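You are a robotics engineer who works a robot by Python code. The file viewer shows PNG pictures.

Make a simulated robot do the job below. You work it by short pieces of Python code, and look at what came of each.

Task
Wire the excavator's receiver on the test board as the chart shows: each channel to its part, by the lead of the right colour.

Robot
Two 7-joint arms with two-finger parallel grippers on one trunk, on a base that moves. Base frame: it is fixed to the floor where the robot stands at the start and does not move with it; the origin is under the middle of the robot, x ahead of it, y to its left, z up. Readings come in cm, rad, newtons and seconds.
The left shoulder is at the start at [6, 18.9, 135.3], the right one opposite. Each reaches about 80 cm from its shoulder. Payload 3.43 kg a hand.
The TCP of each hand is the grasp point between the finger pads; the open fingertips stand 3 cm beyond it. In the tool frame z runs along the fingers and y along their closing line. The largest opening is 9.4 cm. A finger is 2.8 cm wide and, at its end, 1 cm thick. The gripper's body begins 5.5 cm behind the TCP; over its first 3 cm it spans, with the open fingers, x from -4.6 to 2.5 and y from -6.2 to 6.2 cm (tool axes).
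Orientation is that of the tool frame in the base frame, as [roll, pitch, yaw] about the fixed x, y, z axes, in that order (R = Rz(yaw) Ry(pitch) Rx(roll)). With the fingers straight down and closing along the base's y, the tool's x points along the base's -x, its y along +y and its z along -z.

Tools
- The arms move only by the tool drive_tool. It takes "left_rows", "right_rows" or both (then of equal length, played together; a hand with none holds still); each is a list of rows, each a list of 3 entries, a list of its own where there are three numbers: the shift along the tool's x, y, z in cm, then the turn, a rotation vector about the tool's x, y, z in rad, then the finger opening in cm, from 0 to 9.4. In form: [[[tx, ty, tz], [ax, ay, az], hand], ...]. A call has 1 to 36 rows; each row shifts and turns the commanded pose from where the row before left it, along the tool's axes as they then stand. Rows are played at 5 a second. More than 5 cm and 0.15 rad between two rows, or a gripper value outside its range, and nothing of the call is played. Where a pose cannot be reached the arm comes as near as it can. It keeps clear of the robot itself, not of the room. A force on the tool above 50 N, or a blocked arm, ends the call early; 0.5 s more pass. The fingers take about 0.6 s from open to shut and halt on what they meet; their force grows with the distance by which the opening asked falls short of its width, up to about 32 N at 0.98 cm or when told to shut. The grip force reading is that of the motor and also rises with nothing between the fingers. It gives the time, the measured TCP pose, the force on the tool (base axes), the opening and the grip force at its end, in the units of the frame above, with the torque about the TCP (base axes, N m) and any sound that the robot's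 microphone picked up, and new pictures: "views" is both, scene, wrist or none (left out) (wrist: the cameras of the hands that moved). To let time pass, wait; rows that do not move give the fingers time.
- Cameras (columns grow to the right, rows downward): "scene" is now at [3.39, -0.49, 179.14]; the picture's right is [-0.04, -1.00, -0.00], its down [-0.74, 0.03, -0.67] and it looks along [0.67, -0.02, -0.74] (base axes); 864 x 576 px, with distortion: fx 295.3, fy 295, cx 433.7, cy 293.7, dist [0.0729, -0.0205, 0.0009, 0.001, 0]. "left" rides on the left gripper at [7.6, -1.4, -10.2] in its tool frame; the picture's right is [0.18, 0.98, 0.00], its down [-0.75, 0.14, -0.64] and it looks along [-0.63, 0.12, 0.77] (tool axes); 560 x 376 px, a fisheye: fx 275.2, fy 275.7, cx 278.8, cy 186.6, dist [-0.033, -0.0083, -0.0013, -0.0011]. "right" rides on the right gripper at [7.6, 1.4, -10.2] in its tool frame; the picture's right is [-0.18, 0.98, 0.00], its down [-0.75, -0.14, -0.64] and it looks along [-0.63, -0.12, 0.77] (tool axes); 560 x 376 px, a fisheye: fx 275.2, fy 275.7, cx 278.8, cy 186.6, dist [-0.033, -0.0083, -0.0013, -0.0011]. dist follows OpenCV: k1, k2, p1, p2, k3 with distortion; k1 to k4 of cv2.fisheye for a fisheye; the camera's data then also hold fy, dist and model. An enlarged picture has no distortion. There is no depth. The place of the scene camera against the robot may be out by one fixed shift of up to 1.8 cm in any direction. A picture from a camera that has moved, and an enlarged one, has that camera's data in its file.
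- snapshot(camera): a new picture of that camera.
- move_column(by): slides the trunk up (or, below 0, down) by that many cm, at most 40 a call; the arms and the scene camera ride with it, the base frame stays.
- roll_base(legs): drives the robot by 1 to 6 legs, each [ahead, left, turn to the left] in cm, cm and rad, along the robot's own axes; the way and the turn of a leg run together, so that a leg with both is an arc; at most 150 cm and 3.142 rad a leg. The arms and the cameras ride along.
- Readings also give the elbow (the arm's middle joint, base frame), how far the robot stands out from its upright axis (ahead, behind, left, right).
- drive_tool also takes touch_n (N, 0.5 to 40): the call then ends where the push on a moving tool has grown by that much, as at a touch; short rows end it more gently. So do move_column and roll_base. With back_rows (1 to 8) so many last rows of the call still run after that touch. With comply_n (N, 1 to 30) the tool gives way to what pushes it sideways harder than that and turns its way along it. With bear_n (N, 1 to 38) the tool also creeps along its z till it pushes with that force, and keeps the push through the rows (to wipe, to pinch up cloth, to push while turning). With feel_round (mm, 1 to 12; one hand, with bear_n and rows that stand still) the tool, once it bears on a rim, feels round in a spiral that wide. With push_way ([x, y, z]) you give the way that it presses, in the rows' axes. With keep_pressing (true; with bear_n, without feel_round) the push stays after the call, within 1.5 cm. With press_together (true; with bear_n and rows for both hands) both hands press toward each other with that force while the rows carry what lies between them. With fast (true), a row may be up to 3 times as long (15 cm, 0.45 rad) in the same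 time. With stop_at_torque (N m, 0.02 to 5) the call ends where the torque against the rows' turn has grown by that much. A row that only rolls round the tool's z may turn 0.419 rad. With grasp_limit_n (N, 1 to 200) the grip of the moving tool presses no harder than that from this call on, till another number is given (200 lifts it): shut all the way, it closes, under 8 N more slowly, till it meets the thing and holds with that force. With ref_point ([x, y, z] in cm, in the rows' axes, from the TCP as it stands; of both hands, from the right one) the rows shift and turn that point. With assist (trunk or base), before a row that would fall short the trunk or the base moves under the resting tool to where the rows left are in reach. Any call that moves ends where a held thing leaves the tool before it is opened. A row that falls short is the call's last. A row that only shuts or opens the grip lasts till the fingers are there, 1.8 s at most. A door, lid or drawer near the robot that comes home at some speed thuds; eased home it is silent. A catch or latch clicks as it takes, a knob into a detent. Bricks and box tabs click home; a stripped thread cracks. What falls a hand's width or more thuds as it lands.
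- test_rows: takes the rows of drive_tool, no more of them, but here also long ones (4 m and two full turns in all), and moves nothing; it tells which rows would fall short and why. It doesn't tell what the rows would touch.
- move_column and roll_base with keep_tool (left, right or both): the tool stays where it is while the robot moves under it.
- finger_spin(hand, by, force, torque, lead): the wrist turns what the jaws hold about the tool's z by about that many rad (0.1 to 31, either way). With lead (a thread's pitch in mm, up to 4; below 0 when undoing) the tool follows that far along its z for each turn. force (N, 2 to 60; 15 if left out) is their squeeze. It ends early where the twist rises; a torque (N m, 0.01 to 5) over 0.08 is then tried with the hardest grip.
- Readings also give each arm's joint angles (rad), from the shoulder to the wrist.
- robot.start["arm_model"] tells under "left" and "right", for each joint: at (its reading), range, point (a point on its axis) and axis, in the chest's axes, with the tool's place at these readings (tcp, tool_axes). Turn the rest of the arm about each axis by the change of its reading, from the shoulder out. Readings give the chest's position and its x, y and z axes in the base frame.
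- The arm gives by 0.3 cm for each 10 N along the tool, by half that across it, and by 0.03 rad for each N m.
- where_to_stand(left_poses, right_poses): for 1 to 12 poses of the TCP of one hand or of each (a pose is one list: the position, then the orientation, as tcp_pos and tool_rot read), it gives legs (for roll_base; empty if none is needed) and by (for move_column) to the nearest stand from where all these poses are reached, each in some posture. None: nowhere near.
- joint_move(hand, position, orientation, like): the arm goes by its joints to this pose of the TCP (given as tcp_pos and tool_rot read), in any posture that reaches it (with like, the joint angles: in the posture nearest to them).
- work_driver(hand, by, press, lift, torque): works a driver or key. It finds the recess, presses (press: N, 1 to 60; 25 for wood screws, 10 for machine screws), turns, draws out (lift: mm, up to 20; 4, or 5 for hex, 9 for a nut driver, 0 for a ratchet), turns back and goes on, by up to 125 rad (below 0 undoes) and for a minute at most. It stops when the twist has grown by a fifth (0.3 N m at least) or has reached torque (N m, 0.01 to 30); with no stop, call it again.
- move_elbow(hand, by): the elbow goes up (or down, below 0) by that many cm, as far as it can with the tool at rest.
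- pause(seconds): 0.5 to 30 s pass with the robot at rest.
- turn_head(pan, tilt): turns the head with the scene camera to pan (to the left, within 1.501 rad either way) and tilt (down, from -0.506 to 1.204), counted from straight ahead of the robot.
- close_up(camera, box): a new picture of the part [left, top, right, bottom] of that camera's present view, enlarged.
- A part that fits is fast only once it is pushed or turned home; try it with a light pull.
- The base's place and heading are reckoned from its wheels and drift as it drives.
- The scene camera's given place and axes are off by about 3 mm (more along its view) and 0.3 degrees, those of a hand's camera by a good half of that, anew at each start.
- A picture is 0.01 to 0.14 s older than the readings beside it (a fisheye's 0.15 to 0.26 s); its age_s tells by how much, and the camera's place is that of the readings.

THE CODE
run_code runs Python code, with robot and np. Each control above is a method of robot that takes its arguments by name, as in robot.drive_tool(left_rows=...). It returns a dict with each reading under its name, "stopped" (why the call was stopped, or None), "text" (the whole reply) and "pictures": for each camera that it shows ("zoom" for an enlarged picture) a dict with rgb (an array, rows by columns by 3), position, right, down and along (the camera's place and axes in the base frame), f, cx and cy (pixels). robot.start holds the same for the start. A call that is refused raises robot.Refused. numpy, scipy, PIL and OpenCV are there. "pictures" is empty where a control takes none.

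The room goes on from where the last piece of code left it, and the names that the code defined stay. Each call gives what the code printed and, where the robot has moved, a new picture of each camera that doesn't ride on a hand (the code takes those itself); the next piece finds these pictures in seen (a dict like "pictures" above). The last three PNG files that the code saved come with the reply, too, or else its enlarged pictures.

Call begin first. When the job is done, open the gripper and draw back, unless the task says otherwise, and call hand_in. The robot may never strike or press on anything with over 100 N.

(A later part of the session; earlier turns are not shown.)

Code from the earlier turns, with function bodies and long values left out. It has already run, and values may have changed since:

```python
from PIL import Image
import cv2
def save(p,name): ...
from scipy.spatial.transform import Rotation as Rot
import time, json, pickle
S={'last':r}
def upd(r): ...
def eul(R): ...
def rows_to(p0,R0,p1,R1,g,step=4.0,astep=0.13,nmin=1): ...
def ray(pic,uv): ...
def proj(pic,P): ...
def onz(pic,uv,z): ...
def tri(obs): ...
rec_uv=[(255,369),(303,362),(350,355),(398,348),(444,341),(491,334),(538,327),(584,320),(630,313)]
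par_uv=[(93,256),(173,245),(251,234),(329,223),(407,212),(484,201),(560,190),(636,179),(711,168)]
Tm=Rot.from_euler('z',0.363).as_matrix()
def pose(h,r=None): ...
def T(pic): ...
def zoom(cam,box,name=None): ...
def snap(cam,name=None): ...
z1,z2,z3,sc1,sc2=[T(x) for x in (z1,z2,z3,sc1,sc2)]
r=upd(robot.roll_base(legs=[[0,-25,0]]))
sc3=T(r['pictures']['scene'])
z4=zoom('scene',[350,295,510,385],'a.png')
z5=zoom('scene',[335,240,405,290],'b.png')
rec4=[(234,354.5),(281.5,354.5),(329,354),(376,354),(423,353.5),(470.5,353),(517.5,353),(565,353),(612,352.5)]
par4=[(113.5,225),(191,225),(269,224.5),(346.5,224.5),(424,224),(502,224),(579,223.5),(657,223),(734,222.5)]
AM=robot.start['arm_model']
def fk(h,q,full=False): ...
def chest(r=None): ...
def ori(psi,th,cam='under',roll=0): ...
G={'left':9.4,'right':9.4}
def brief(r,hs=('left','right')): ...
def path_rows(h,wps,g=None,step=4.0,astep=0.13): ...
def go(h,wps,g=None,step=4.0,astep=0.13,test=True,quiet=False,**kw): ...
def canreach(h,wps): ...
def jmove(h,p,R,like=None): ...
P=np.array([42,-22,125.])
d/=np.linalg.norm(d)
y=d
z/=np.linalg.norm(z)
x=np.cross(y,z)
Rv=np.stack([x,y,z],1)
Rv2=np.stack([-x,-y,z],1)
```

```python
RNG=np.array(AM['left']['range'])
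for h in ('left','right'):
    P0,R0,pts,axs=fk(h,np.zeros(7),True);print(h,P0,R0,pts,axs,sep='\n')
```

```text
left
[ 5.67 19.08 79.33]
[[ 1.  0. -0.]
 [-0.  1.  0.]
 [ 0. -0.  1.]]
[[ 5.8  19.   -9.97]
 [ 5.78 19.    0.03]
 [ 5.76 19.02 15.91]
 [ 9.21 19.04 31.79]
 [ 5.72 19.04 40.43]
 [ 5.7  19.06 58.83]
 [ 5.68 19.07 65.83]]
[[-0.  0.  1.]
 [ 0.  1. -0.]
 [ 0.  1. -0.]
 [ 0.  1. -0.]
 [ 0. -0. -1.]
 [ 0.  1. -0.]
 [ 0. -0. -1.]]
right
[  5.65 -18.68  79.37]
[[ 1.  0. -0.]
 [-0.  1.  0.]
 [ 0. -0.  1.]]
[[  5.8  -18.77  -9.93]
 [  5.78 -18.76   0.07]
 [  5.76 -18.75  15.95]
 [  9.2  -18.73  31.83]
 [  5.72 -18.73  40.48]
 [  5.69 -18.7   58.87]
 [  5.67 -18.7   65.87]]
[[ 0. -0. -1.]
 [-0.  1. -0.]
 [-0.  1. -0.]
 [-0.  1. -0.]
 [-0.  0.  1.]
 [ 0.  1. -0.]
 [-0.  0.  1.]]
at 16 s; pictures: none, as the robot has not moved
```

```python
def Rz(a): c,s=np.cos(a),np.sin(a);return np.array([[c,-s,0],[s,c,0],[0,0,1.]])
def Ry(a): c,s=np.cos(a),np.sin(a);return np.array([[c,0,s],[0,1,0],[-s,0,c]])
def Rx(a): c,s=np.cos(a),np.sin(a);return np.array([[1,0,0],[0,c,-s],[0,s,c]])
def wrap(a): return (a+np.pi)%(2*np.pi)-np.pi
def ik(h,P,R,ch=None,n=90):
    c,C=ch if ch is not None else chest()
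    P=C.T@(np.array(P,float)-c);R=C.T@R
    sg=1 if h=='left' else -1
    sh=np.array([5.78,19.0 if h=='left' else -18.76,0.05])
    W=P-20.5*R[:,2]-sh
    a1=np.arctan2(W[1],W[0]);rho=np.hypot(W[0],W[1]);out=[]
    L1=15.88;L2=np.hypot(3.47,15.88);o2=np.arctan2(3.47,15.88)
    for f in np.linspace(0.3,4.2,n):
        e=np.array([rho,W[2]])-np.array([-3.47*np.cos(f)+27.04*np.sin(f),3.47*np.sin(f)+27.04*np.cos(f)])
        D=(e@e-L1**2-L2**2)/(2*L1*L2)
        if abs(D)>1: continue
        for b in (np.arccos(D),-np.arccos(D)):
            q3=b-o2;q2=np.arctan2(e[0],e[1])-np.arctan2(L2*np.sin(b),L1+L2*np.cos(b));q4=f-q2-q3
            M=(Rz(a1)@Ry(f)).T@R
            for s in (1,-1):
                q6=s*np.arccos(np.clip(M[2,2],-1,1))
                a5=np.arctan2(s*M[1,2],s*M[0,2]);a7=np.arctan2(s*M[2,1],-s*M[2,0])
                q=np.array([sg*a1,q2,q3,q4,-sg*a5,q6,-sg*a7])
                m=np.minimum(q-RNG[:,0],RNG[:,1]-q).min()
                if m>0: out.append((m,q))
    out.sort(key=lambda t:-t[0])
    return out
def ikbest(h,P,R,ch=None,like=None,minm=0.1):
    o=ik(h,P,R,ch)
    if not o: return None
    if like is None: return o[0]
    oo=[x for x in o if x[0]>minm] or o
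    return min(oo,key=lambda t:np.linalg.norm(t[1]-like))
p,R=pose('right');print(ikbest('right',p,R,like=S['last']['right_joint angles']))
p,R=pose('left');print(ikbest('left',p,R,like=S['last']['left_joint angles']))
for P in ([42,-22,125.],[50,-22,115.],[48,-22,110]):
  for Rr in (Rv,Rv2): print(P,ikbest('right',P,Rr))
for h in ('left','right'):
  for nm,P in (('rec1',[45.4,-12,88]),('rec9',[45.4,-36,88]),('p1',[54.8,-3,88]),('p9',[54.8,-45,88])):
    for dz in (0,-15,-25):
        c,C=chest();c=c+[0,0,dz]
        print(h,nm,dz,[(psi,(lambda o:round(o[0],2) if o else None)(ikbest(h,P,ori(psi,35),(c,C)))) for psi in (-90,-60,-30,0,30,60,90)])
```

```text
(np.float64(0.5099082136978406), array([ 0.33,  0.37,  0.63,  2.06,  0.01,  0.08, -0.33]))
(np.float64(0.29839115418629936), array([ 0.35,  0.38,  0.68,  2.27, -0.01, -0.18,  0.19]))
[42, -22, 125.0] (np.float64(0.4050095063450645), array([-0.05,  0.37,  1.25,  1.05, -1.53, -1.6 , -1.73]))
[42, -22, 125.0] (np.float64(0.4050095063450645), array([-0.05,  0.37,  1.25,  1.05, -1.53, -1.6 ,  1.41]))
[50, -22, 115.0] (np.float64(0.40466368817197385), array([-0.04,  1.03,  0.97,  0.53, -1.54, -1.6 , -1.6 ]))
[50, -22, 115.0] (np.float64(0.40466368817197385), array([-0.04,  1.03,  0.97,  0.53, -1.54, -1.6 ,  1.54]))
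[48, -22, 110] (np.float64(0.4028515820175209), array([-0.05,  1.18,  0.93,  0.51, -1.54, -1.6 , -1.69]))
[48, -22, 110] (np.float64(0.4028515820175209), array([-0.05,  1.18,  0.93,  0.51, -1.54, -1.6 ,  1.46]))
left rec1 0 [(-90, np.float64(0.81)), (-60, np.float64(1.01)), (-30, np.float64(1.0)), (0, np.float64(0.97)), (30, np.float64(1.04)), (60, np.float64(1.01)), (90, np.float64(0.54))]
left rec1 -15 [(-90, np.float64(0.77)), (-60, np.float64(0.98)), (-30, np.float64(0.87)), (0, np.float64(0.82)), (30, np.float64(0.88)), (60, np.float64(1.05)), (90, np.float64(0.54))]
left rec1 -25 [(-90, np.float64(0.65)), (-60, np.float64(0.77)), (-30, np.float64(0.63)), (0, np.float64(0.61)), (30, np.float64(0.67)), (60, np.float64(0.82)), (90, np.float64(0.44))]
left rec9 0 [(-90, np.float64(0.83)), (-60, np.float64(0.95)), (-30, np.float64(0.96)), (0, np.float64(0.86)), (30, np.float64(0.65)), (60, None), (90, None)]
left rec9 -15 [(-90, np.float64(1.04)), (-60, np.float64(0.99)), (-30, np.float64(0.97)), (0, np.float64(1.01)), (30, np.float64(0.78)), (60, np.float64(0.4)), (90, np.float64(0.13))]
left rec9 -25 [(-90, np.float64(0.87)), (-60, np.float64(0.87)), (-30, np.float64(0.87)), (0, np.float64(0.91)), (30, np.float64(0.69)), (60, np.float64(0.36)), (90, np.float64(0.13))]
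left p1 0 [(-90, None), (-60, np.float64(0.72)), (-30, np.float64(0.93)), (0, np.float64(1.01)), (30, np.float64(0.94)), (60, np.float64(0.77)), (90, np.float64(0.44))]
left p1 -15 [(-90, np.float64(0.42)), (-60, np.float64(0.85)), (-30, np.float64(1.01)), (0, np.float64(1.02)), (30, np.float64(0.98)), (60, np.float64(1.0)), (90, np.float64(0.53))]
left p1 -25 [(-90, np.float64(0.39)), (-60, np.float64(0.71)), (-30, np.float64(0.89)), (0, np.float64(0.84)), (30, np.float64(0.87)), (60, np.float64(0.84)), (90, np.float64(0.46))]
left p9 0 [(-90, None), (-60, None), (-30, None), (0, None), (30, None), (60, None), (90, None)]
left p9 -15 [(-90, np.float64(0.5)), (-60, np.float64(0.71)), (-30, np.float64(0.83)), (0, np.float64(0.62)), (30, None), (60, None), (90, None)]
left p9 -25 [(-90, np.float64(0.47)), (-60, np.float64(0.59)), (-30, np.float64(0.76)), (0, np.float64(0.56)), (30, np.float64(0.35)), (60, None), (90, None)]
right rec1 0 [(-90, None), (-60, None), (-30, np.float64(0.5)), (0, np.float64(0.77)), (30, np.float64(0.93)), (60, np.float64(0.85)), (90, np.float64(0.72))]
right rec1 -15 [(-90, None), (-60, np.float64(0.34)), (-30, np.float64(0.71)), (0, np.float64(0.99)), (30, np.float64(1.05)), (60, np.float64(1.0)), (90, np.float64(1.0))]
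right rec1 -25 [(-90, None), (-60, np.float64(0.32)), (-30, np.float64(0.61)), (0, np.float64(0.93)), (30, np.float64(0.93)), (60, np.float64(0.91)), (90, np.float64(0.83))]
right rec9 0 [(-90, np.float64(0.47)), (-60, np.float64(0.98)), (-30, np.float64(1.03)), (0, np.float64(1.04)), (30, np.float64(0.96)), (60, np.float64(1.04)), (90, np.float64(0.87))]
right rec9 -15 [(-90, np.float64(0.47)), (-60, np.float64(0.96)), (-30, np.float64(0.93)), (0, np.float64(0.84)), (30, np.float64(0.86)), (60, np.float64(0.95)), (90, np.float64(0.82))]
right rec9 -25 [(-90, np.float64(0.4)), (-60, np.float64(0.81)), (-30, np.float64(0.74)), (0, np.float64(0.63)), (30, np.float64(0.62)), (60, np.float64(0.75)), (90, np.float64(0.7))]
right p1 0 [(-90, None), (-60, None), (-30, None), (0, None), (30, None), (60, None), (90, None)]
right p1 -15 [(-90, None), (-60, None), (-30, None), (0, np.float64(0.48)), (30, np.float64(0.73)), (60, np.float64(0.61)), (90, None)]
right p1 -25 [(-90, None), (-60, None), (-30, None), (0, np.float64(0.45)), (30, np.float64(0.66)), (60, np.float64(0.58)), (90, np.float64(0.41))]
right p9 0 [(-90, np.float64(0.32)), (-60, np.float64(0.76)), (-30, np.float64(0.89)), (0, np.float64(1.02)), (30, np.float64(0.91)), (60, np.float64(0.76)), (90, np.float64(0.31))]
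right p9 -15 [(-90, np.float64(0.48)), (-60, np.float64(0.91)), (-30, np.float64(1.0)), (0, np.float64(1.02)), (30, np.float64(1.03)), (60, np.float64(0.89)), (90, np.float64(0.46))]
right p9 -25 [(-90, np.float64(0.44)), (-60, np.float64(0.8)), (-30, np.float64(0.9)), (0, np.float64(0.84)), (30, np.float64(0.92)), (60, np.float64(0.79)), (90, np.float64(0.42))]
at 16 s; pictures: none, as the robot has not moved
```

```python
P=np.array([46,-22,118.]);d=P-sc3['position'];d/=np.linalg.norm(d)
y=d;z=np.array([0,1,0.]);z-=y*(z@y);z/=np.linalg.norm(z);x=np.cross(y,z)
Rv2=np.stack([-x,-y,z],1)
r=go('right',[([42,-45,115],ori(30,30))])
print(canreach('right',[(P,Rv2)]))
r=jmove('right',P,Rv2,like=ikbest('right',P,Rv2)[1])
s=snap('scene');c=proj(s,P-6*z)[0]
zz=zoom('scene',[c[0]-66,c[1]-50,c[0]+66,c[1]+50],'a.png')
```

```text
t=18.7 stopped=None
 right p=[ 41.82 -44.77 115.17] z=[ 0.43  0.25 -0.87] x=[-0.75 -0.43 -0.5 ] F=[ 0.64 -0.56  0.2 ] w=9.37 gf=0.0 q=[ 0.19 -0.31  1.35  1.57  1.23  0.35 -1.85]
right hand would fall short: row 1, 2 (row 1: joint 6 at its end (1 is at the shoulder); short by 0.7 cm and 0.052 rad; another posture of the arm reaches the last pose; with assist the robot looks for a place from which the rows are in reach)
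t=23.4 stopped=None
 right p=[ 46.01 -22.08 117.92] z=[-0.03  1.    0.04] x=[-0.81  0.   -0.58] F=[-0.09  0.04  0.5 ] w=9.37 gf=0.1 q=[-0.05  0.67  1.06  0.92 -1.53 -1.6   1.43]
at 23 s; pictures: scene, a.png
```

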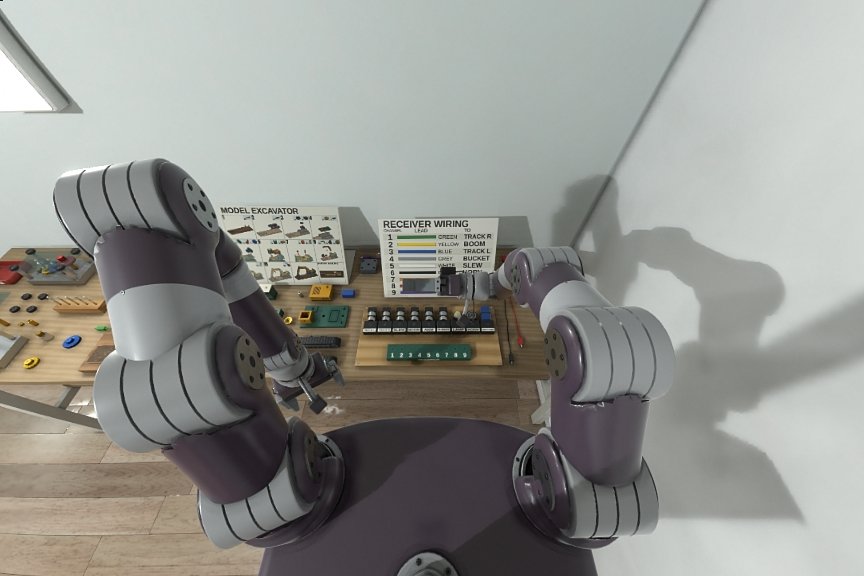

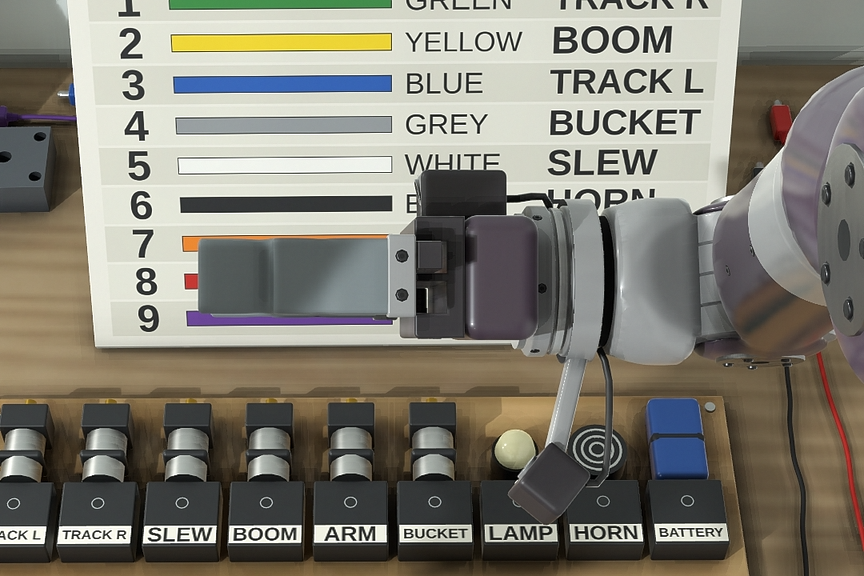

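```python
za=zz;pa=pose('right')
r=go('right',[(P,Rv2@Rz(-np.pi/2))],g=1.8)
s=snap('scene');c=proj(s,P-3*z)[0]
zb=zoom('scene',[c[0]-50,c[1]-36,c[0]+50,c[1]+36],'a.png');pb=pose('right')
print(proj(zb,[pb[0],pb[0]+pb[1]@[0,0,3],pb[0]+pb[1]@[-1.4,0.9,3],pb[0]+pb[1]@[-1.4,-0.9,3],pb[0]+pb[1]@[1.4,0.9,3],pb[0]+pb[1]@[1.4,-0.9,3]]),pb[1])
print(proj(za,[pa[0]+pa[1]@[1.4,5.7,3],pa[0]+pa[1]@[-1.4,5.7,3]]))
print(r['text'])
```

```text
t=26.5 stopped=None
 right p=[ 46.06 -21.81 117.98] z=[-0.03  1.    0.04] x=[ 0.58  0.05 -0.81] F=[-0.2   0.61 -0.3 ] w=1.80 gf=0.1 q=[-0.05  0.6   1.29  0.67 -1.53 -1.59 -0.04]
[[335.56 288.58]
 [237.49 288.98]
 [235.7  317.92]
 [235.38 258.01]
 [239.52 318.78]
 [239.21 261.14]] [[ 0.58 -0.81 -0.03]
 [ 0.05 -0.    1.  ]
 [-0.81 -0.58  0.04]]
[[218.69 323.28]
 [218.6  251.82]]
t: 26.5
left_tcp_pos: [22.82, 9.12, 107.82]
left_tool_rot: [-3.14, -0.004, -2.249]
left_force: [0.4, -0.2, 0.7]
left_torque: [0.0, 0.0, -0.01]
left_gripper_width: 9.39
left_gripper_force: 0.0
left_joint angles: [0.367, 0.426, 0.421, 2.457, -0.01, -0.162, 0.176]
left_elbow: [23.48, 9.58, 155.52]
right_tcp_pos: [50.8, -4.03, 117.98]
right_tool_rot: [-1.503, 0.948, 0.45]
right_force: [-0.4, 0.5, -0.3]
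right_torque: [0.03, -0.01, 0.01]
right_gripper_width: 1.8
right_gripper_force: 0.1
right_joint angles: [-0.054, 0.602, 1.286, 0.674, -1.532, -1.593, -0.045]
right_elbow: [42.28, -30.49, 137.97]
right joints allow a turn about the tool's z of: [3.316, -3.142]
trunk travel left (down, up): [-90.5, 8.5]
robot x, y, heading: [8.77, -23.81, 0.363]
stands out: [51.8, 26.5, 32.4, 25.7]
chest position: [9.18, -23.88, 133.29]
chest axes: [[0.9357, 0.3529, -0.0014], [-0.3529, 0.9357, -0.0004], [0.0012, 0.0009, 1.0]]
head pan, tilt: [0.0, 0.949]
at 26 s; pictures: scene, a.png
```

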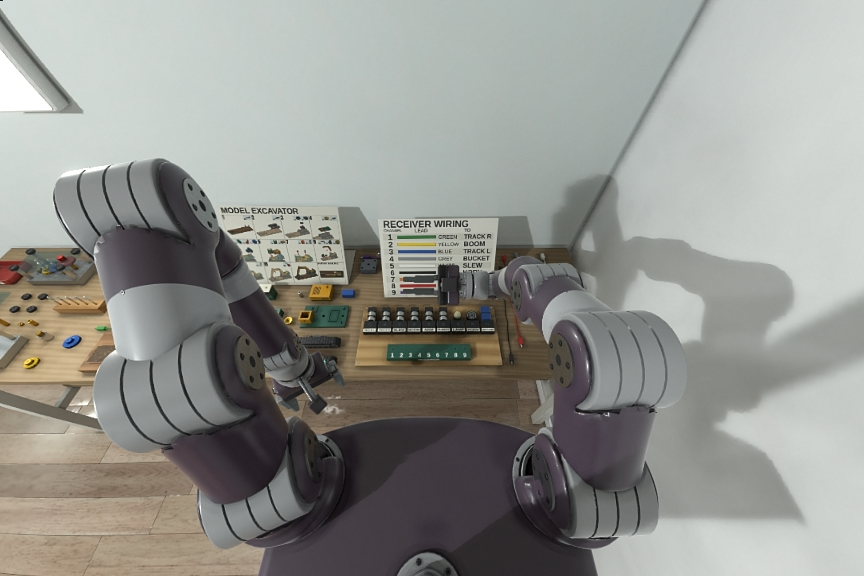

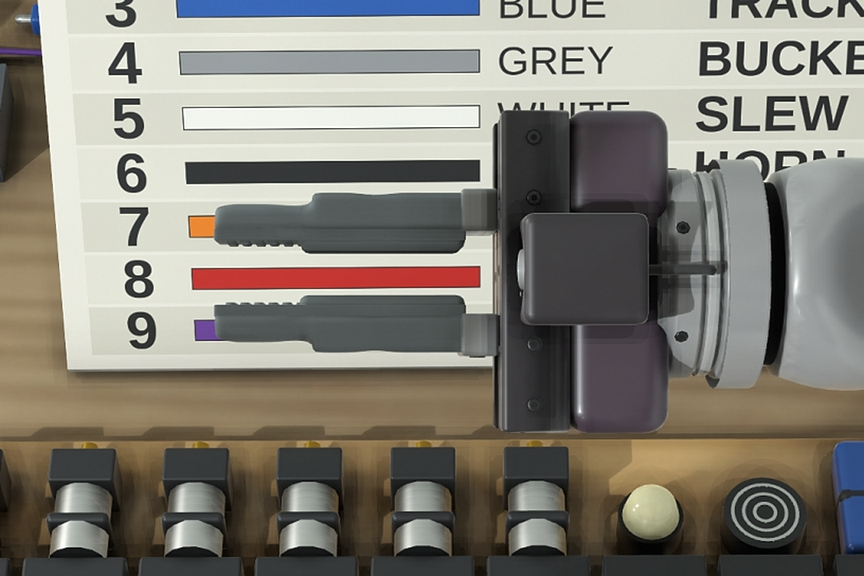

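```python
def show_ik(h,P,R,ch=None):
    o=ik(h,P,R,ch)
    seen_=set()
    for m,q in o:
        k=(q[5]>0,q[2]+0.215>0)
        if k not in seen_: seen_.add(k);print('  ',round(m,2),q)
    if not o: print('   none')
c,C=chest()
for dz in (0,-12,-24):
  for P in ([43,-52,83],[55,-66,83],[58,-75,83]):
    print(dz,P);show_ik('right',P,ori(180,50,'top'),(c+[0,0,dz],C))
```

```text
0 [43, -52, 83]
   none
0 [55, -66, 83]
   none
0 [58, -75, 83]
   none
-12 [43, -52, 83]
   none
-12 [55, -66, 83]
   none
-12 [58, -75, 83]
   none
-24 [43, -52, 83]
   none
-24 [55, -66, 83]
   none
-24 [58, -75, 83]
   none
at 26 s; pictures: none, as the robot has not moved
```

```python
def moveto(h,P,R,like=None,g=None):
    t=canreach(h,[(P,R)])
    if 'every row is in reach' in t: return go(h,[(P,R)],g=g)
    o=ikbest(h,P,R,like=like)
    return jmove(h,P,R,like=o[1] if o else None)
P=[45,-52,105];R=ori(0,0)
show_ik('right',P,R)
r=jmove('right',P,R,like=ikbest('right',P,R)[1])
r=upd(robot.move_column(by=-12));brief(r)
r=go('right',[([46,-52,90],R)],g=9.4)
h1=snap('right','a.png')
c=proj(h1,[43.5,-52,81])[0];print(c)
h1z=zoom('right',[c[0]-70,c[1]-50,c[0]+70,c[1]+50],'b.png')
```

```text
0.57 [ 0.19  0.75  0.34  1.67  0.    0.39 -0.19]
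   0.14 [ 0.19  1.08 -0.31  2.03  0.    0.34 -0.19]
t=29.3 stopped=None
 right p=[ 45.09 -52.02 104.85] z=[ 0.01 -0.   -1.  ] x=[-1.    0.   -0.01] F=[-0.6  -0.73  0.7 ] w=1.80 gf=0.0 q=[ 0.19  0.7   0.56  1.5   0.    0.36 -0.19]
t=31.3 stopped=None
 left p=[24.62  0.37 95.79] z=[-0. -0. -1.] x=[-0.86 -0.51  0.  ] F=[ 0.64  0.83 -0.7 ] w=9.39 gf=0.0 q=[ 0.37  0.33  0.74  2.23 -0.01 -0.16  0.17]
 right p=[ 45.07 -52.    92.99] z=[ 0.  0. -1.] x=[-1.  0. -0.] F=[-0.29 -0.21 -0.2 ] w=1.80 gf=0.1 q=[ 0.19  0.71  0.56  1.5   0.    0.37 -0.19]
t=32.4 stopped=None
 right p=[ 45.92 -52.03  90.05] z=[-0.  0. -1.] x=[-1.  0.  0.] F=[0.62 0.51 0.2 ] w=9.37 gf=0.1 q=[ 0.18  0.82  0.56  1.41  0.    0.36 -0.18]
[274.09  71.25]
at 32 s; pictures: scene, a.png, b.png
```

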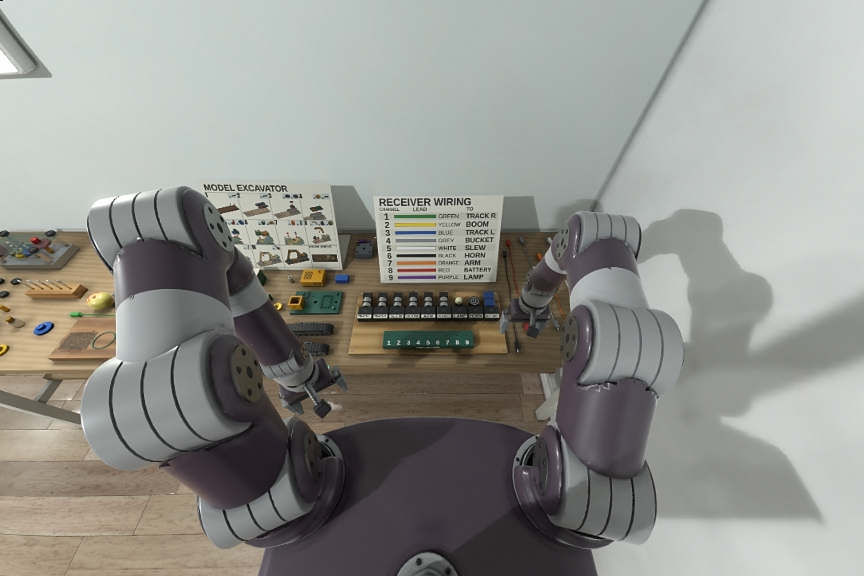

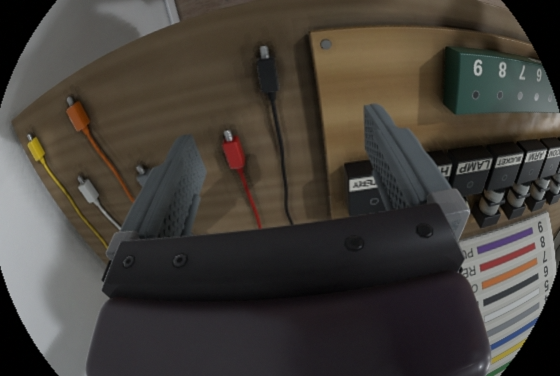

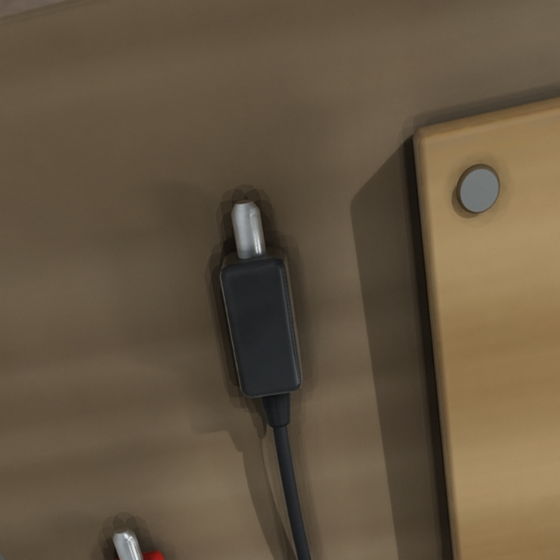

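```python
def zoomat(cam,P,half,name=None,base=None):
    base=base or snap(cam)
    c=proj(base,P)[0];H,W=base['rgb'].shape[:2]
    x0=int(np.clip(c[0]-half,0,W-2*half));y0=int(np.clip(c[1]-half,0,H-2*half))
    return zoom(cam,[x0,y0,x0+2*half,y0+2*half],name)
h1r=zoomat('right',[51,-56,81],47,None,h1)
r=go('right',[([49,-64,88],R)])
h2=snap('right','a.png')
h2z=zoomat('right',[43.5,-52,81],47,None,h2)
h2r=zoomat('right',[51,-56,81],47,None,h2)
def tile(ps,name,cols=None,sz=None):
    ims=[p['rgb'] if isinstance(p,dict) else p for p in ps]
    if sz: ims=[cv2.resize(i,(int(i.shape[1]*sz/i.shape[0]),sz),interpolation=cv2.INTER_AREA) for i in ims]
    H=max(i.shape[0] for i in ims);W=max(i.shape[1] for i in ims);cols=cols or len(ims);rows=-(-len(ims)//cols)
    o=np.zeros((H*rows,W*cols,3),np.uint8)
    for k,i in enumerate(ims): o[(k//cols)*H:(k//cols)*H+i.shape[0],(k%cols)*W:(k%cols)*W+i.shape[1]]=i
    Image.fromarray(o).save(name)
tile([h1r,h2r],'b.png');save(h2z,'c.png')
print(h1r['rgb'].shape,h1r['f'],h2r['f'])
```

```text
t=34.2 stopped=None
 right p=[ 49.06 -63.89  88.07] z=[ 0. -0. -1.] x=[-1.   -0.01 -0.  ] F=[-0.85  0.    0.3 ] w=9.37 gf=0.0 q=[ 0.42  1.06  0.41  1.12 -0.01  0.55 -0.43]
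(560, 560, 3) 1553.9 1190.0
at 34 s; pictures: scene, a.png, b.png, c.png
```

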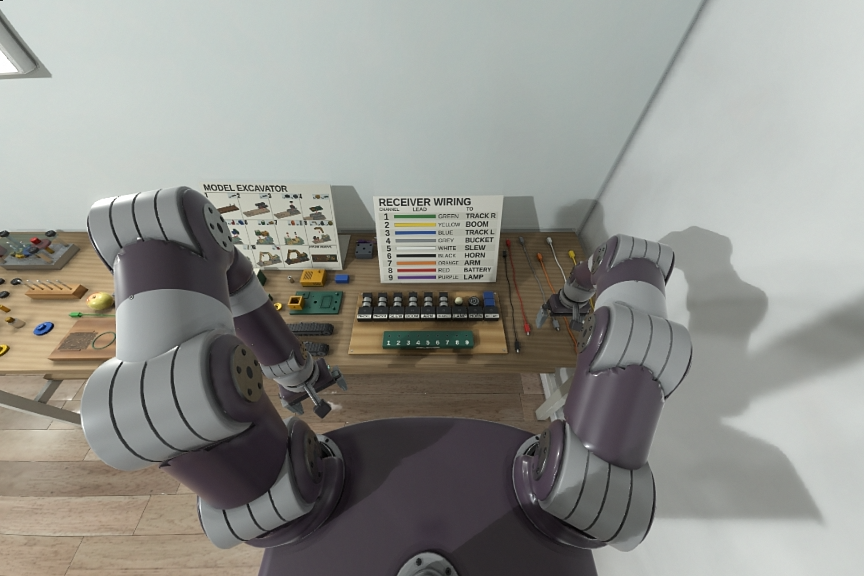

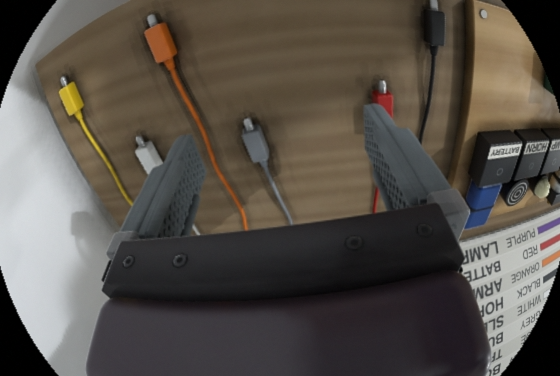

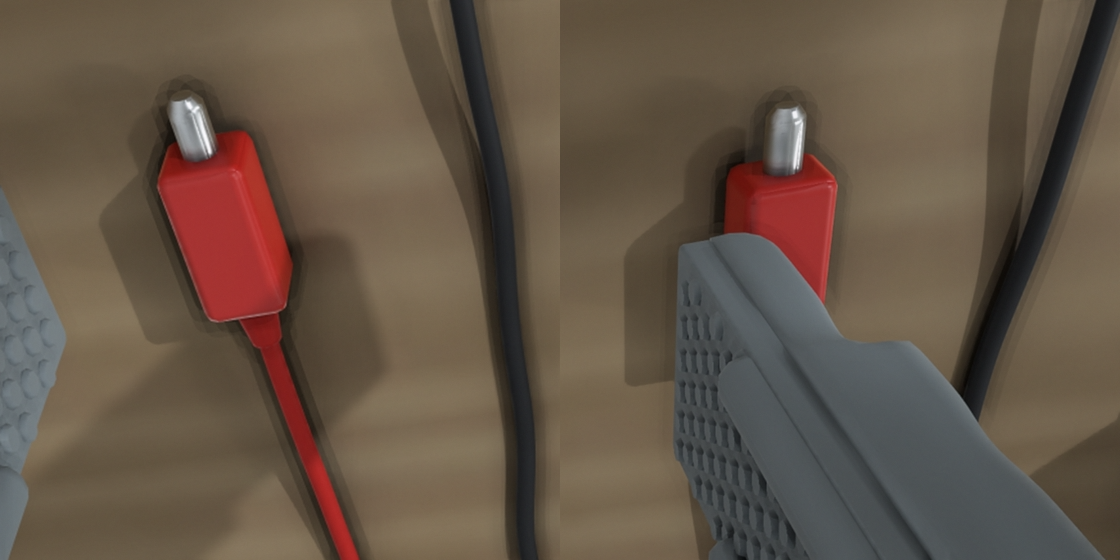

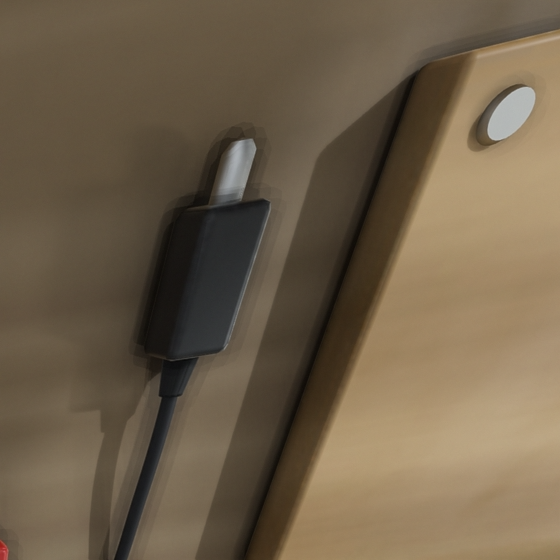

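```python
for nm,a,b in [('tip',(245,202),(244,139)),('screw',(479,188),(510,114)),('FL',(222,267),(206,209)),('FR',(283,259),(269,201)),('BL',(241,398),(166,361)),('BR',(301,391),(227,353)),('relief end',(279,427),(169,396)),('board corner bottom',(412,139),(415,75))]:
    print(nm,tri([(h1z,a),(h2z,b)]))
for nm,a,b in [('tip',(182,94),(790-560,104)),('FL top',(159,178),(749-560,193)),('FR top',(239,167),(836-560,181)),('FR bot',(249,131),(816-560,154)),('FL bot',(170,142),(730-560,166))]:
    print(nm,tri([(h1r,a),(h2r,b)]))
print(onz(h1r,[(159,178),(239,167),(211,322),(287,309)],82))
print(onz(h1r,[(485,200),(504,197)],80.7))
```

```text
tip (array([ 41.51, -52.29,  81.18]), [0.058, 0.058])
screw (array([ 41.97, -48.13,  81.85]), [0.083, 0.083])
FL (array([ 42.41, -52.92,  81.58]), [0.058, 0.058])
FR (array([ 42.49, -51.77,  81.59]), [0.066, 0.066])
BL (array([ 44.86, -53.11,  81.73]), [0.085, 0.085])
BR (array([ 44.93, -51.88,  81.78]), [0.084, 0.084])
relief end (array([ 45.76, -52.53,  81.19]), [0.042, 0.042])
board corner bottom (array([ 41.17, -49.12,  80.64]), [0.056, 0.056])
tip (array([ 47.49, -56.57,  81.19]), [0.084, 0.084])
FL top (array([ 48.49, -57.16,  81.57]), [0.087, 0.087])
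FR top (array([ 48.5 , -56.  ,  81.64]), [0.092, 0.092])
FR bot (array([ 48.46, -55.97,  80.7 ]), [0.083, 0.083])
FL bot (array([ 48.46, -57.16,  80.6 ]), [0.077, 0.077])
[[ 48.16 -57.01  82.  ]
 [ 48.2  -55.9   82.  ]
 [ 50.6  -57.03  82.  ]
 [ 50.58 -55.89  82.  ]]
[[ 50.1  -52.89  80.7 ]
 [ 50.1  -52.61  80.7 ]]
at 34 s; pictures: none, as the robot has not moved
```

```python
SOCK={'r%d'%(i+1):np.array([45.8,-12.6-3*i,83.9]) for i in range(9)}
PN=['TRACK L','TRACK R','SLEW','BOOM','ARM','BUCKET','LAMP','HORN','BATTERY']
SOCK.update({n:np.array([55.2,-3.8-5.2*i,83.9]) for i,n in enumerate(PN)})
def rect(pic,P,half=1.2,res=100):
    n=int(2*half*res);g=(np.arange(n)-(n-1)/2)/res
    U,V=np.meshgrid(-g,-g,indexing='ij')
    X=np.stack([P[0]+U,P[1]+V,np.full_like(U,P[2])],-1).reshape(-1,3)
    uv=proj(pic,X).reshape(n,n,2).astype(np.float32)
    return cv2.remap(pic['rgb'],uv[...,0],uv[...,1],cv2.INTER_CUBIC),g
r=go('right',[([50,-60,94],R),([53,-36,91],R)])
h3=snap('right','a.png')
a=zoomat('right',SOCK['r8'],47,None,h3);b=zoomat('right',SOCK['HORN'],47,None,h3)
tile([a,b,rect(a,SOCK['r8'],2.8)[0],rect(b,SOCK['HORN'],2.8)[0]],'b.png',2)
```

```text
t=37.1 stopped=None
 right p=[ 52.96 -36.19  90.94] z=[ 0.  0. -1.] x=[-1.  0. -0.] F=[ 0.06 -0.13 -0.6 ] w=9.37 gf=0.1 q=[-0.18  1.    0.41  1.14  0.    0.59  0.18]
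at 37 s; pictures: scene, a.png, b.png
```

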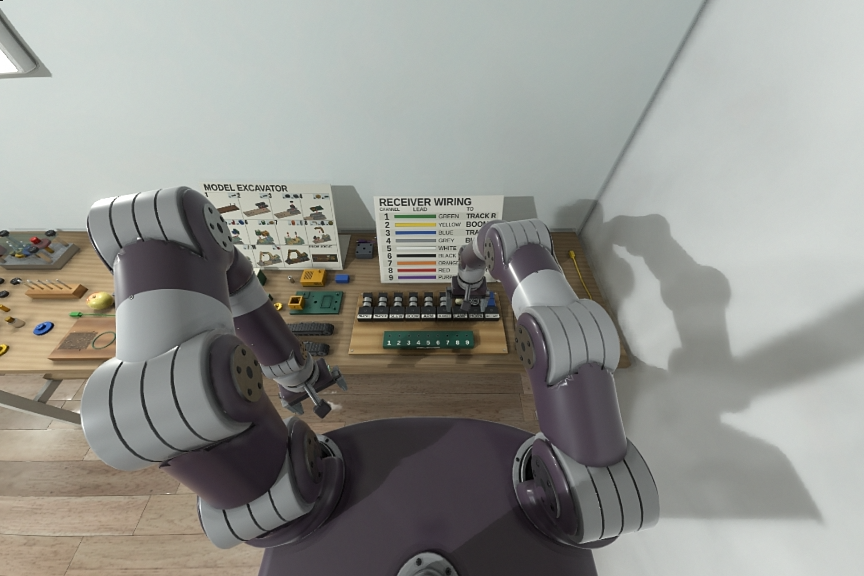

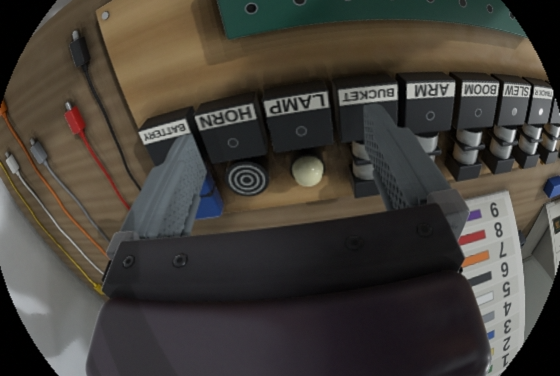

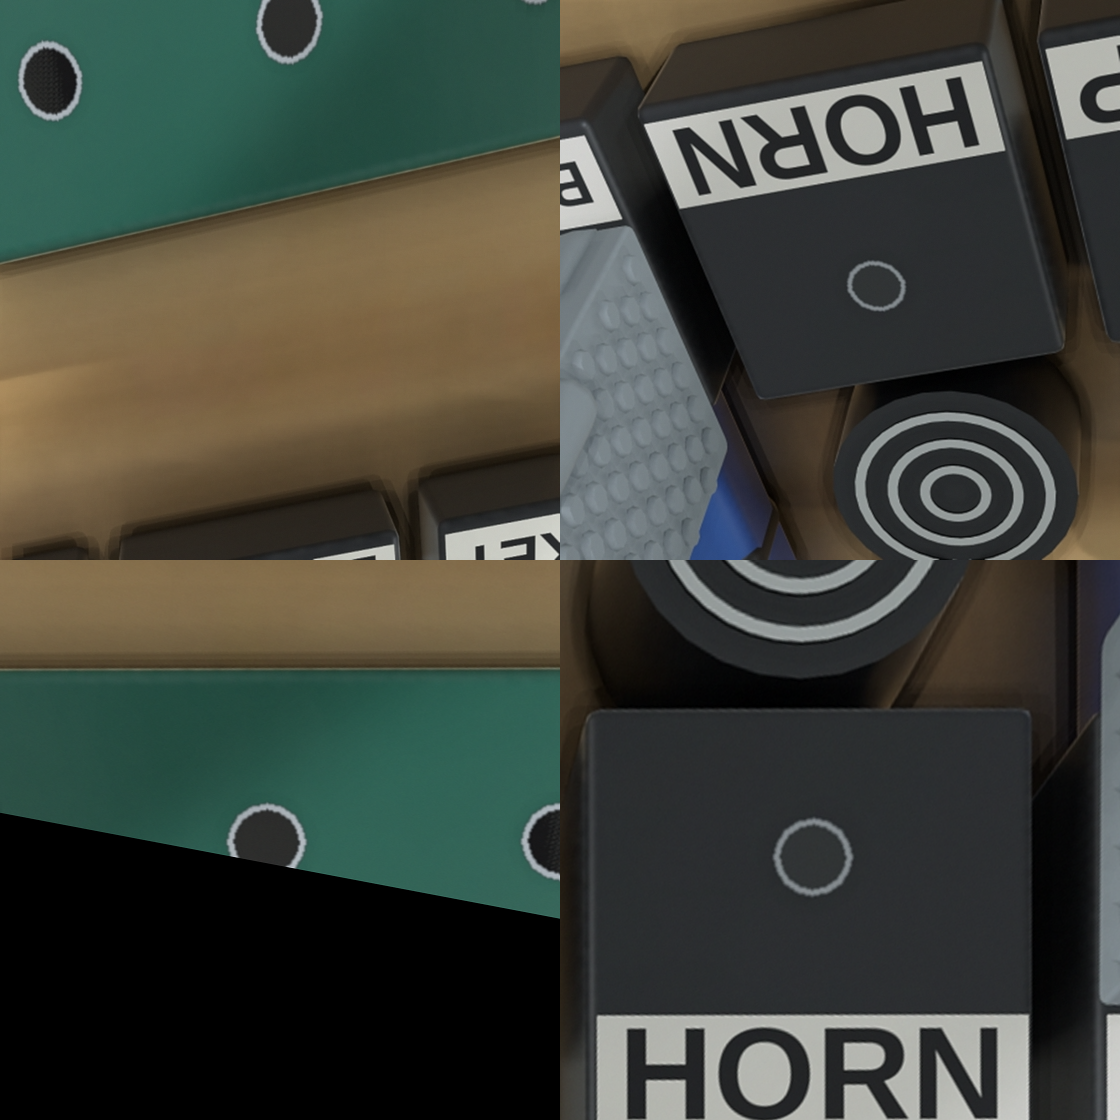

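```python
def ring(pic,P,half=1.3,res=60):
    im,g=rect(pic,P,half,res)
    gr=im.min(2).astype(np.float32)
    k=int(0.55*res);yy,xx=np.mgrid[-k:k+1,-k:k+1]/res;rr=np.hypot(xx,yy)
    t=np.exp(-((rr-0.365)/0.035)**2).astype(np.float32)
    m=cv2.matchTemplate(gr,t,cv2.TM_CCOEFF_NORMED)
    i,j=np.unravel_index(m.argmax(),m.shape);sc=float(m[i,j]);di=dj=0
    if 0<i<m.shape[0]-1 and 0<j<m.shape[1]-1:
        di=0.5*(m[i-1,j]-m[i+1,j])/(m[i-1,j]-2*m[i,j]+m[i+1,j]);dj=0.5*(m[i,j-1]-m[i,j+1])/(m[i,j-1]-2*m[i,j]+m[i,j+1])
    n=len(g);du=-((i+di+k)-(n-1)/2)/res;dv=-((j+dj+k)-(n-1)/2)/res
    return np.array(P,float)+[du,dv,0],sc
OBS=[]
def observe(cam,names=None,maxd=30,thr=0.65,store=True):
    b=snap(cam);H,W=b['rgb'].shape[:2];out={}
    for n in names or SOCK:
        P=SOCK[n];d=P-b['position']
        if cam!='scene' and (np.linalg.norm(d)>maxd or d@b['along']<0.5*np.linalg.norm(d)): continue
        c=proj(b,P)[0]
        if not(10<c[0]<W-10 and 10<c[1]<H-10): continue
        if cam!='scene' and c[1]>245: continue
        z=zoomat(cam,P,47 if cam!='scene' else 48,None,b)
        X,sc=ring(z,P)
        if sc>thr:
            out[n]=(X,sc)
            if store: OBS.append(dict(cam=cam,n=n,o=b['position'].copy(),d=(X-b['position'])/np.linalg.norm(X-b['position']),pose=pose(cam) if cam!='scene' else None,t=S['last']['t']))
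    return out
def pobs(o): print({k:(np.round(v[0]-SOCK[k],2)[:2].tolist(),round(v[1],2)) for k,v in o.items()})
t0=time.time()
pobs(observe('right'));print(time.time()-t0)
for P,Rr in [([48,-36,91],ori(0,0)),([48,-26,92],ori(40,10)),([50,-30,92],ori(80,15)),([46,-24,91],ori(20,35)),([53,-40,90],ori(0,35)),([48,-38,92],ori(-45,15)),([45,-34,89],ori(0,35))]:
    r=go('right',[(P,Rr)],quiet=True);r=upd(robot.pause(seconds=0.5))
    pobs(observe('right'))
brief(r);print(time.time()-t0)
```

```text
{'BOOM': ([-0.22, -0.1], 0.91), 'ARM': ([-0.2, 0.0], 0.89), 'LAMP': ([-0.17, 0.18], 0.87), 'HORN': ([-0.17, 0.27], 0.88)}
8.112879037857056
{'r2': ([-0.31, -0.22], 0.8), 'r3': ([-0.29, -0.16], 0.78), 'r4': ([-0.28, -0.09], 0.79), 'r5': ([-0.27, -0.02], 0.82), 'r6': ([-0.26, 0.04], 0.86), 'r7': ([-0.25, 0.11], 0.87), 'r8': ([-0.24, 0.17], 0.84), 'r9': ([-0.22, 0.24], 0.83), 'BOOM': ([-0.47, -0.09], 0.9), 'BUCKET': ([-0.42, 0.13], 0.84), 'LAMP': ([-0.41, 0.22], 0.88), 'HORN': ([-0.39, 0.32], 0.89)}
{'r2': ([-0.25, -0.05], 0.69), 'r4': ([-0.25, 0.03], 0.86), 'r5': ([-0.24, 0.07], 0.9), 'r6': ([-0.25, 0.11], 0.83), 'r7': ([-0.24, 0.16], 0.88), 'r8': ([-0.24, 0.21], 0.88), 'SLEW': ([-0.38, -0.05], 0.91), 'BOOM': ([-0.39, 0.01], 0.93), 'ARM': ([-0.39, 0.08], 0.91), 'BUCKET': ([-0.37, 0.16], 0.73), 'LAMP': ([-0.39, 0.24], 0.9), 'HORN': ([-0.4, 0.33], 0.9), 'BATTERY': ([-0.4, 0.42], 0.88)}
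{'r2': ([-0.02, -0.59], 0.84), 'r3': ([-0.02, -0.52], 0.87), 'r4': ([-0.02, -0.46], 0.86), 'r5': ([-0.01, -0.4], 0.84), 'r6': ([-0.01, -0.33], 0.83), 'r7': ([-0.01, -0.26], 0.83), 'r8': ([-0.01, -0.19], 0.82), 'ARM': ([-0.23, -0.37], 0.89), 'BUCKET': ([-0.23, -0.26], 0.88), 'LAMP': ([-0.22, -0.15], 0.82)}
NOT MOVED: right hand would fall short: row 9 (row 9: joint 3, 5 at its end (1 is at the shoulder); short by 1.0 cm and 0.14 rad; another posture of the arm reaches the last pose; with assist the robot looks for a place from which the rows are in reach)
Traceback (most recent call last):
  File "code21", line 32, in <module>
    r=go('right',[(P,Rr)],quiet=True);r=upd(robot.pause(seconds=0.5))
  File "code11", line 33, in go
    print('NOT MOVED:',t); raise RuntimeError('reach')
                           ^^^^^^^^^^^^^^^^^^^^^^^^^^^
RuntimeError: reach
at 43 s; pictures: scene, 122_zoom.png, 123_zoom.png, 124_zoom.png
```

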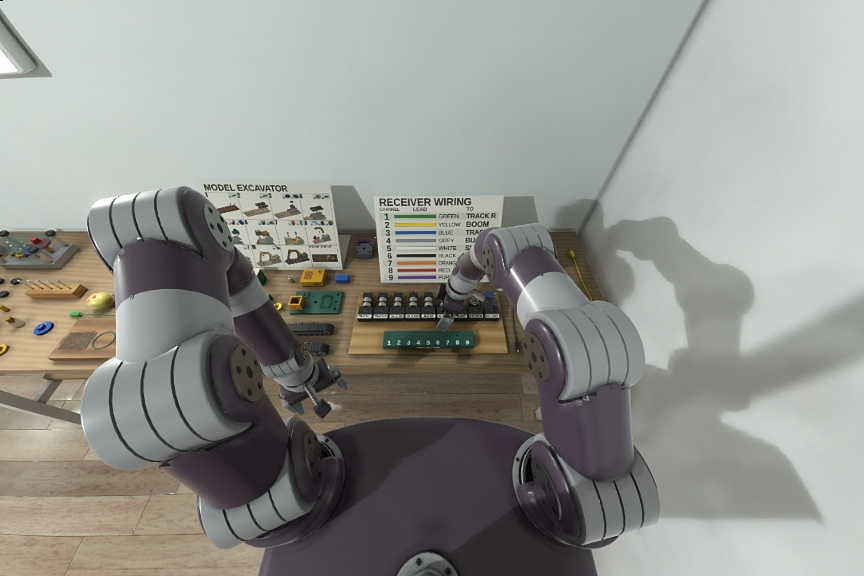

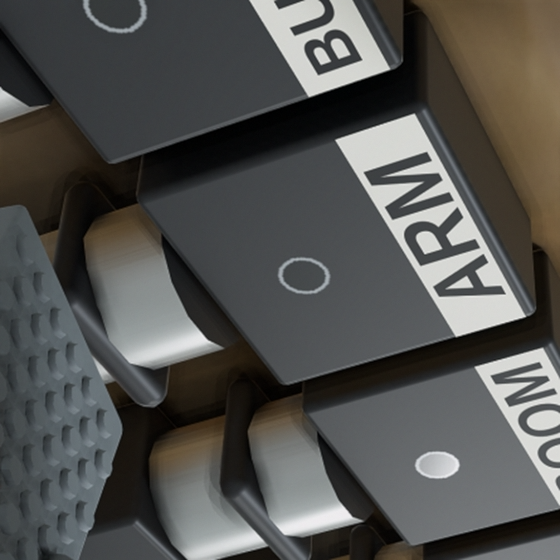

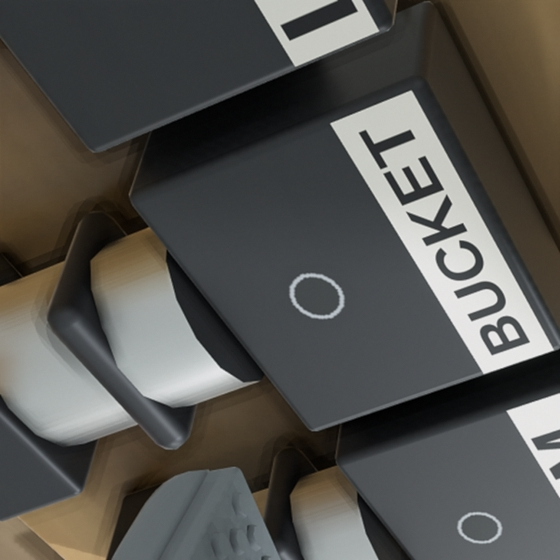

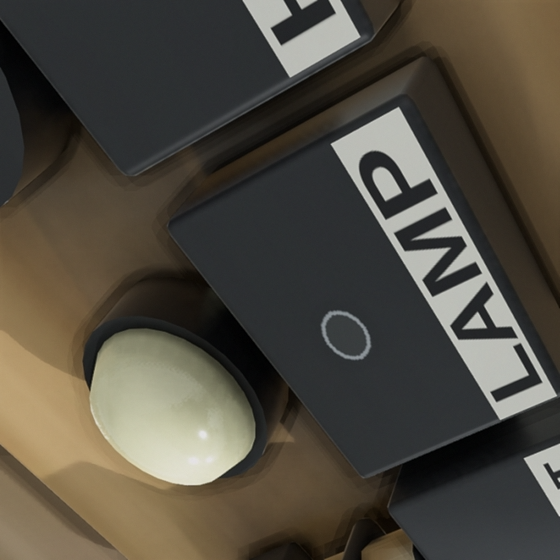

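```python
def curq(h): return np.array(S['last'][h+'_joint angles'])
def ikneg(h,P,R,sign=-1):
    o=[x for x in ik(h,P,R) if x[1][5]*sign>0]
    return o[0][1] if o else None
r=go('right',[([48,-36,100],ori(0,0))],quiet=True)
r=jmove('right',[48,-36,100],ori(0,35),like=ikneg('right',[48,-36,100],ori(0,35)))
for P,Rr in [([46,-24,91],ori(20,35)),([53,-40,90],ori(0,35)),([55,-30,90],ori(50,35)),([45,-34,89],ori(0,35)),([46,-36,91],ori(-40,35))]:
    try: r=go('right',[(P,Rr)],quiet=True)
    except RuntimeError: continue
    r=upd(robot.pause(seconds=0.5))
    pobs(observe('right'))
r=go('right',[([45,-50,100],ori(0,35))])
r=go('left',[([36,-5,102],ori(0,0))])
r=jmove('left',[46,-10,100],ori(0,35),like=ikneg('left',[46,-10,100],ori(0,35)))
save(snap('left'),'a.png')
```

```text
t=47.0 stopped=None
 right p=[ 48.03 -36.12 100.08] z=[ 0.57  0.   -0.82] x=[-0.82  0.   -0.57] F=[-0.69  0.16 -0.8 ] w=9.37 gf=0.1 q=[-0.27  0.41  0.72  1.79  0.39 -0.41 -0.14]
{'r1': ([-0.67, -0.43], 0.72), 'r2': ([-0.67, -0.32], 0.77), 'r3': ([-0.69, -0.21], 0.75), 'r4': ([-0.69, -0.09], 0.73), 'r5': ([-0.69, 0.04], 0.73), 'r6': ([-0.7, 0.17], 0.71), 'r7': ([-0.7, 0.31], 0.73), 'r8': ([-0.71, 0.44], 0.75), 'r9': ([-0.72, 0.58], 0.78)}
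{'BOOM': ([-0.53, -0.45], 0.79), 'ARM': ([-0.53, -0.29], 0.8), 'BUCKET': ([-0.53, -0.11], 0.82), 'LAMP': ([-0.54, 0.08], 0.77), 'HORN': ([-0.56, 0.29], 0.7), 'BATTERY': ([-0.56, 0.52], 0.75)}
{'r3': ([-0.01, -0.74], 0.78), 'r4': ([-0.01, -0.65], 0.79), 'r5': ([0.0, -0.55], 0.76), 'ARM': ([-0.37, -0.5], 0.79), 'BUCKET': ([-0.38, -0.32], 0.73), 'LAMP': ([-0.38, -0.11], 0.72), 'HORN': ([-0.38, 0.13], 0.71)}
{'r2': ([-0.67, -0.53], 0.65), 'r3': ([-0.69, -0.43], 0.75), 'r4': ([-0.67, -0.29], 0.77), 'r5': ([-0.66, -0.16], 0.75), 'r6': ([-0.68, -0.05], 0.7), 'r7': ([-0.67, 0.09], 0.69), 'r8': ([-0.67, 0.22], 0.72), 'r9': ([-0.68, 0.35], 0.73)}
{'r8': ([-0.26, 0.52], 0.78), 'r9': ([-0.26, 0.63], 0.78), 'ARM': ([-0.61, 0.22], 0.85), 'BUCKET': ([-0.58, 0.4], 0.84), 'LAMP': ([-0.56, 0.58], 0.82), 'HORN': ([-0.54, 0.74], 0.77)}
t=60.4 stopped=None
 right p=[ 45.09 -50.01 100.08] z=[ 0.57  0.   -0.82] x=[-0.82  0.   -0.57] F=[ 0.3  -0.33 -0.9 ] w=9.37 gf=0.0 q=[ 0.2   0.29  0.85  1.85 -0.27 -0.47  0.07]
t=61.9 stopped=None
 left p=[ 36.11  -5.01 101.95] z=[-0.  0. -1.] x=[-1.    0.01  0.  ] F=[-0.8  -0.13  0.4 ] w=9.39 gf=0.1 q=[ 0.06  0.33  0.5   2.03 -0.01  0.28 -0.06]
t=63.3 stopped=None
 left p=[ 45.95 -10.    99.94] z=[ 0.57  0.   -0.82] x=[-0.82 -0.   -0.57] F=[ 0.38 -0.68  0.1 ] w=9.39 gf=0.1 q=[-0.11  0.4   0.68  1.95  0.14 -0.49 -0.03]
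at 63 s; pictures: scene, a.png
```

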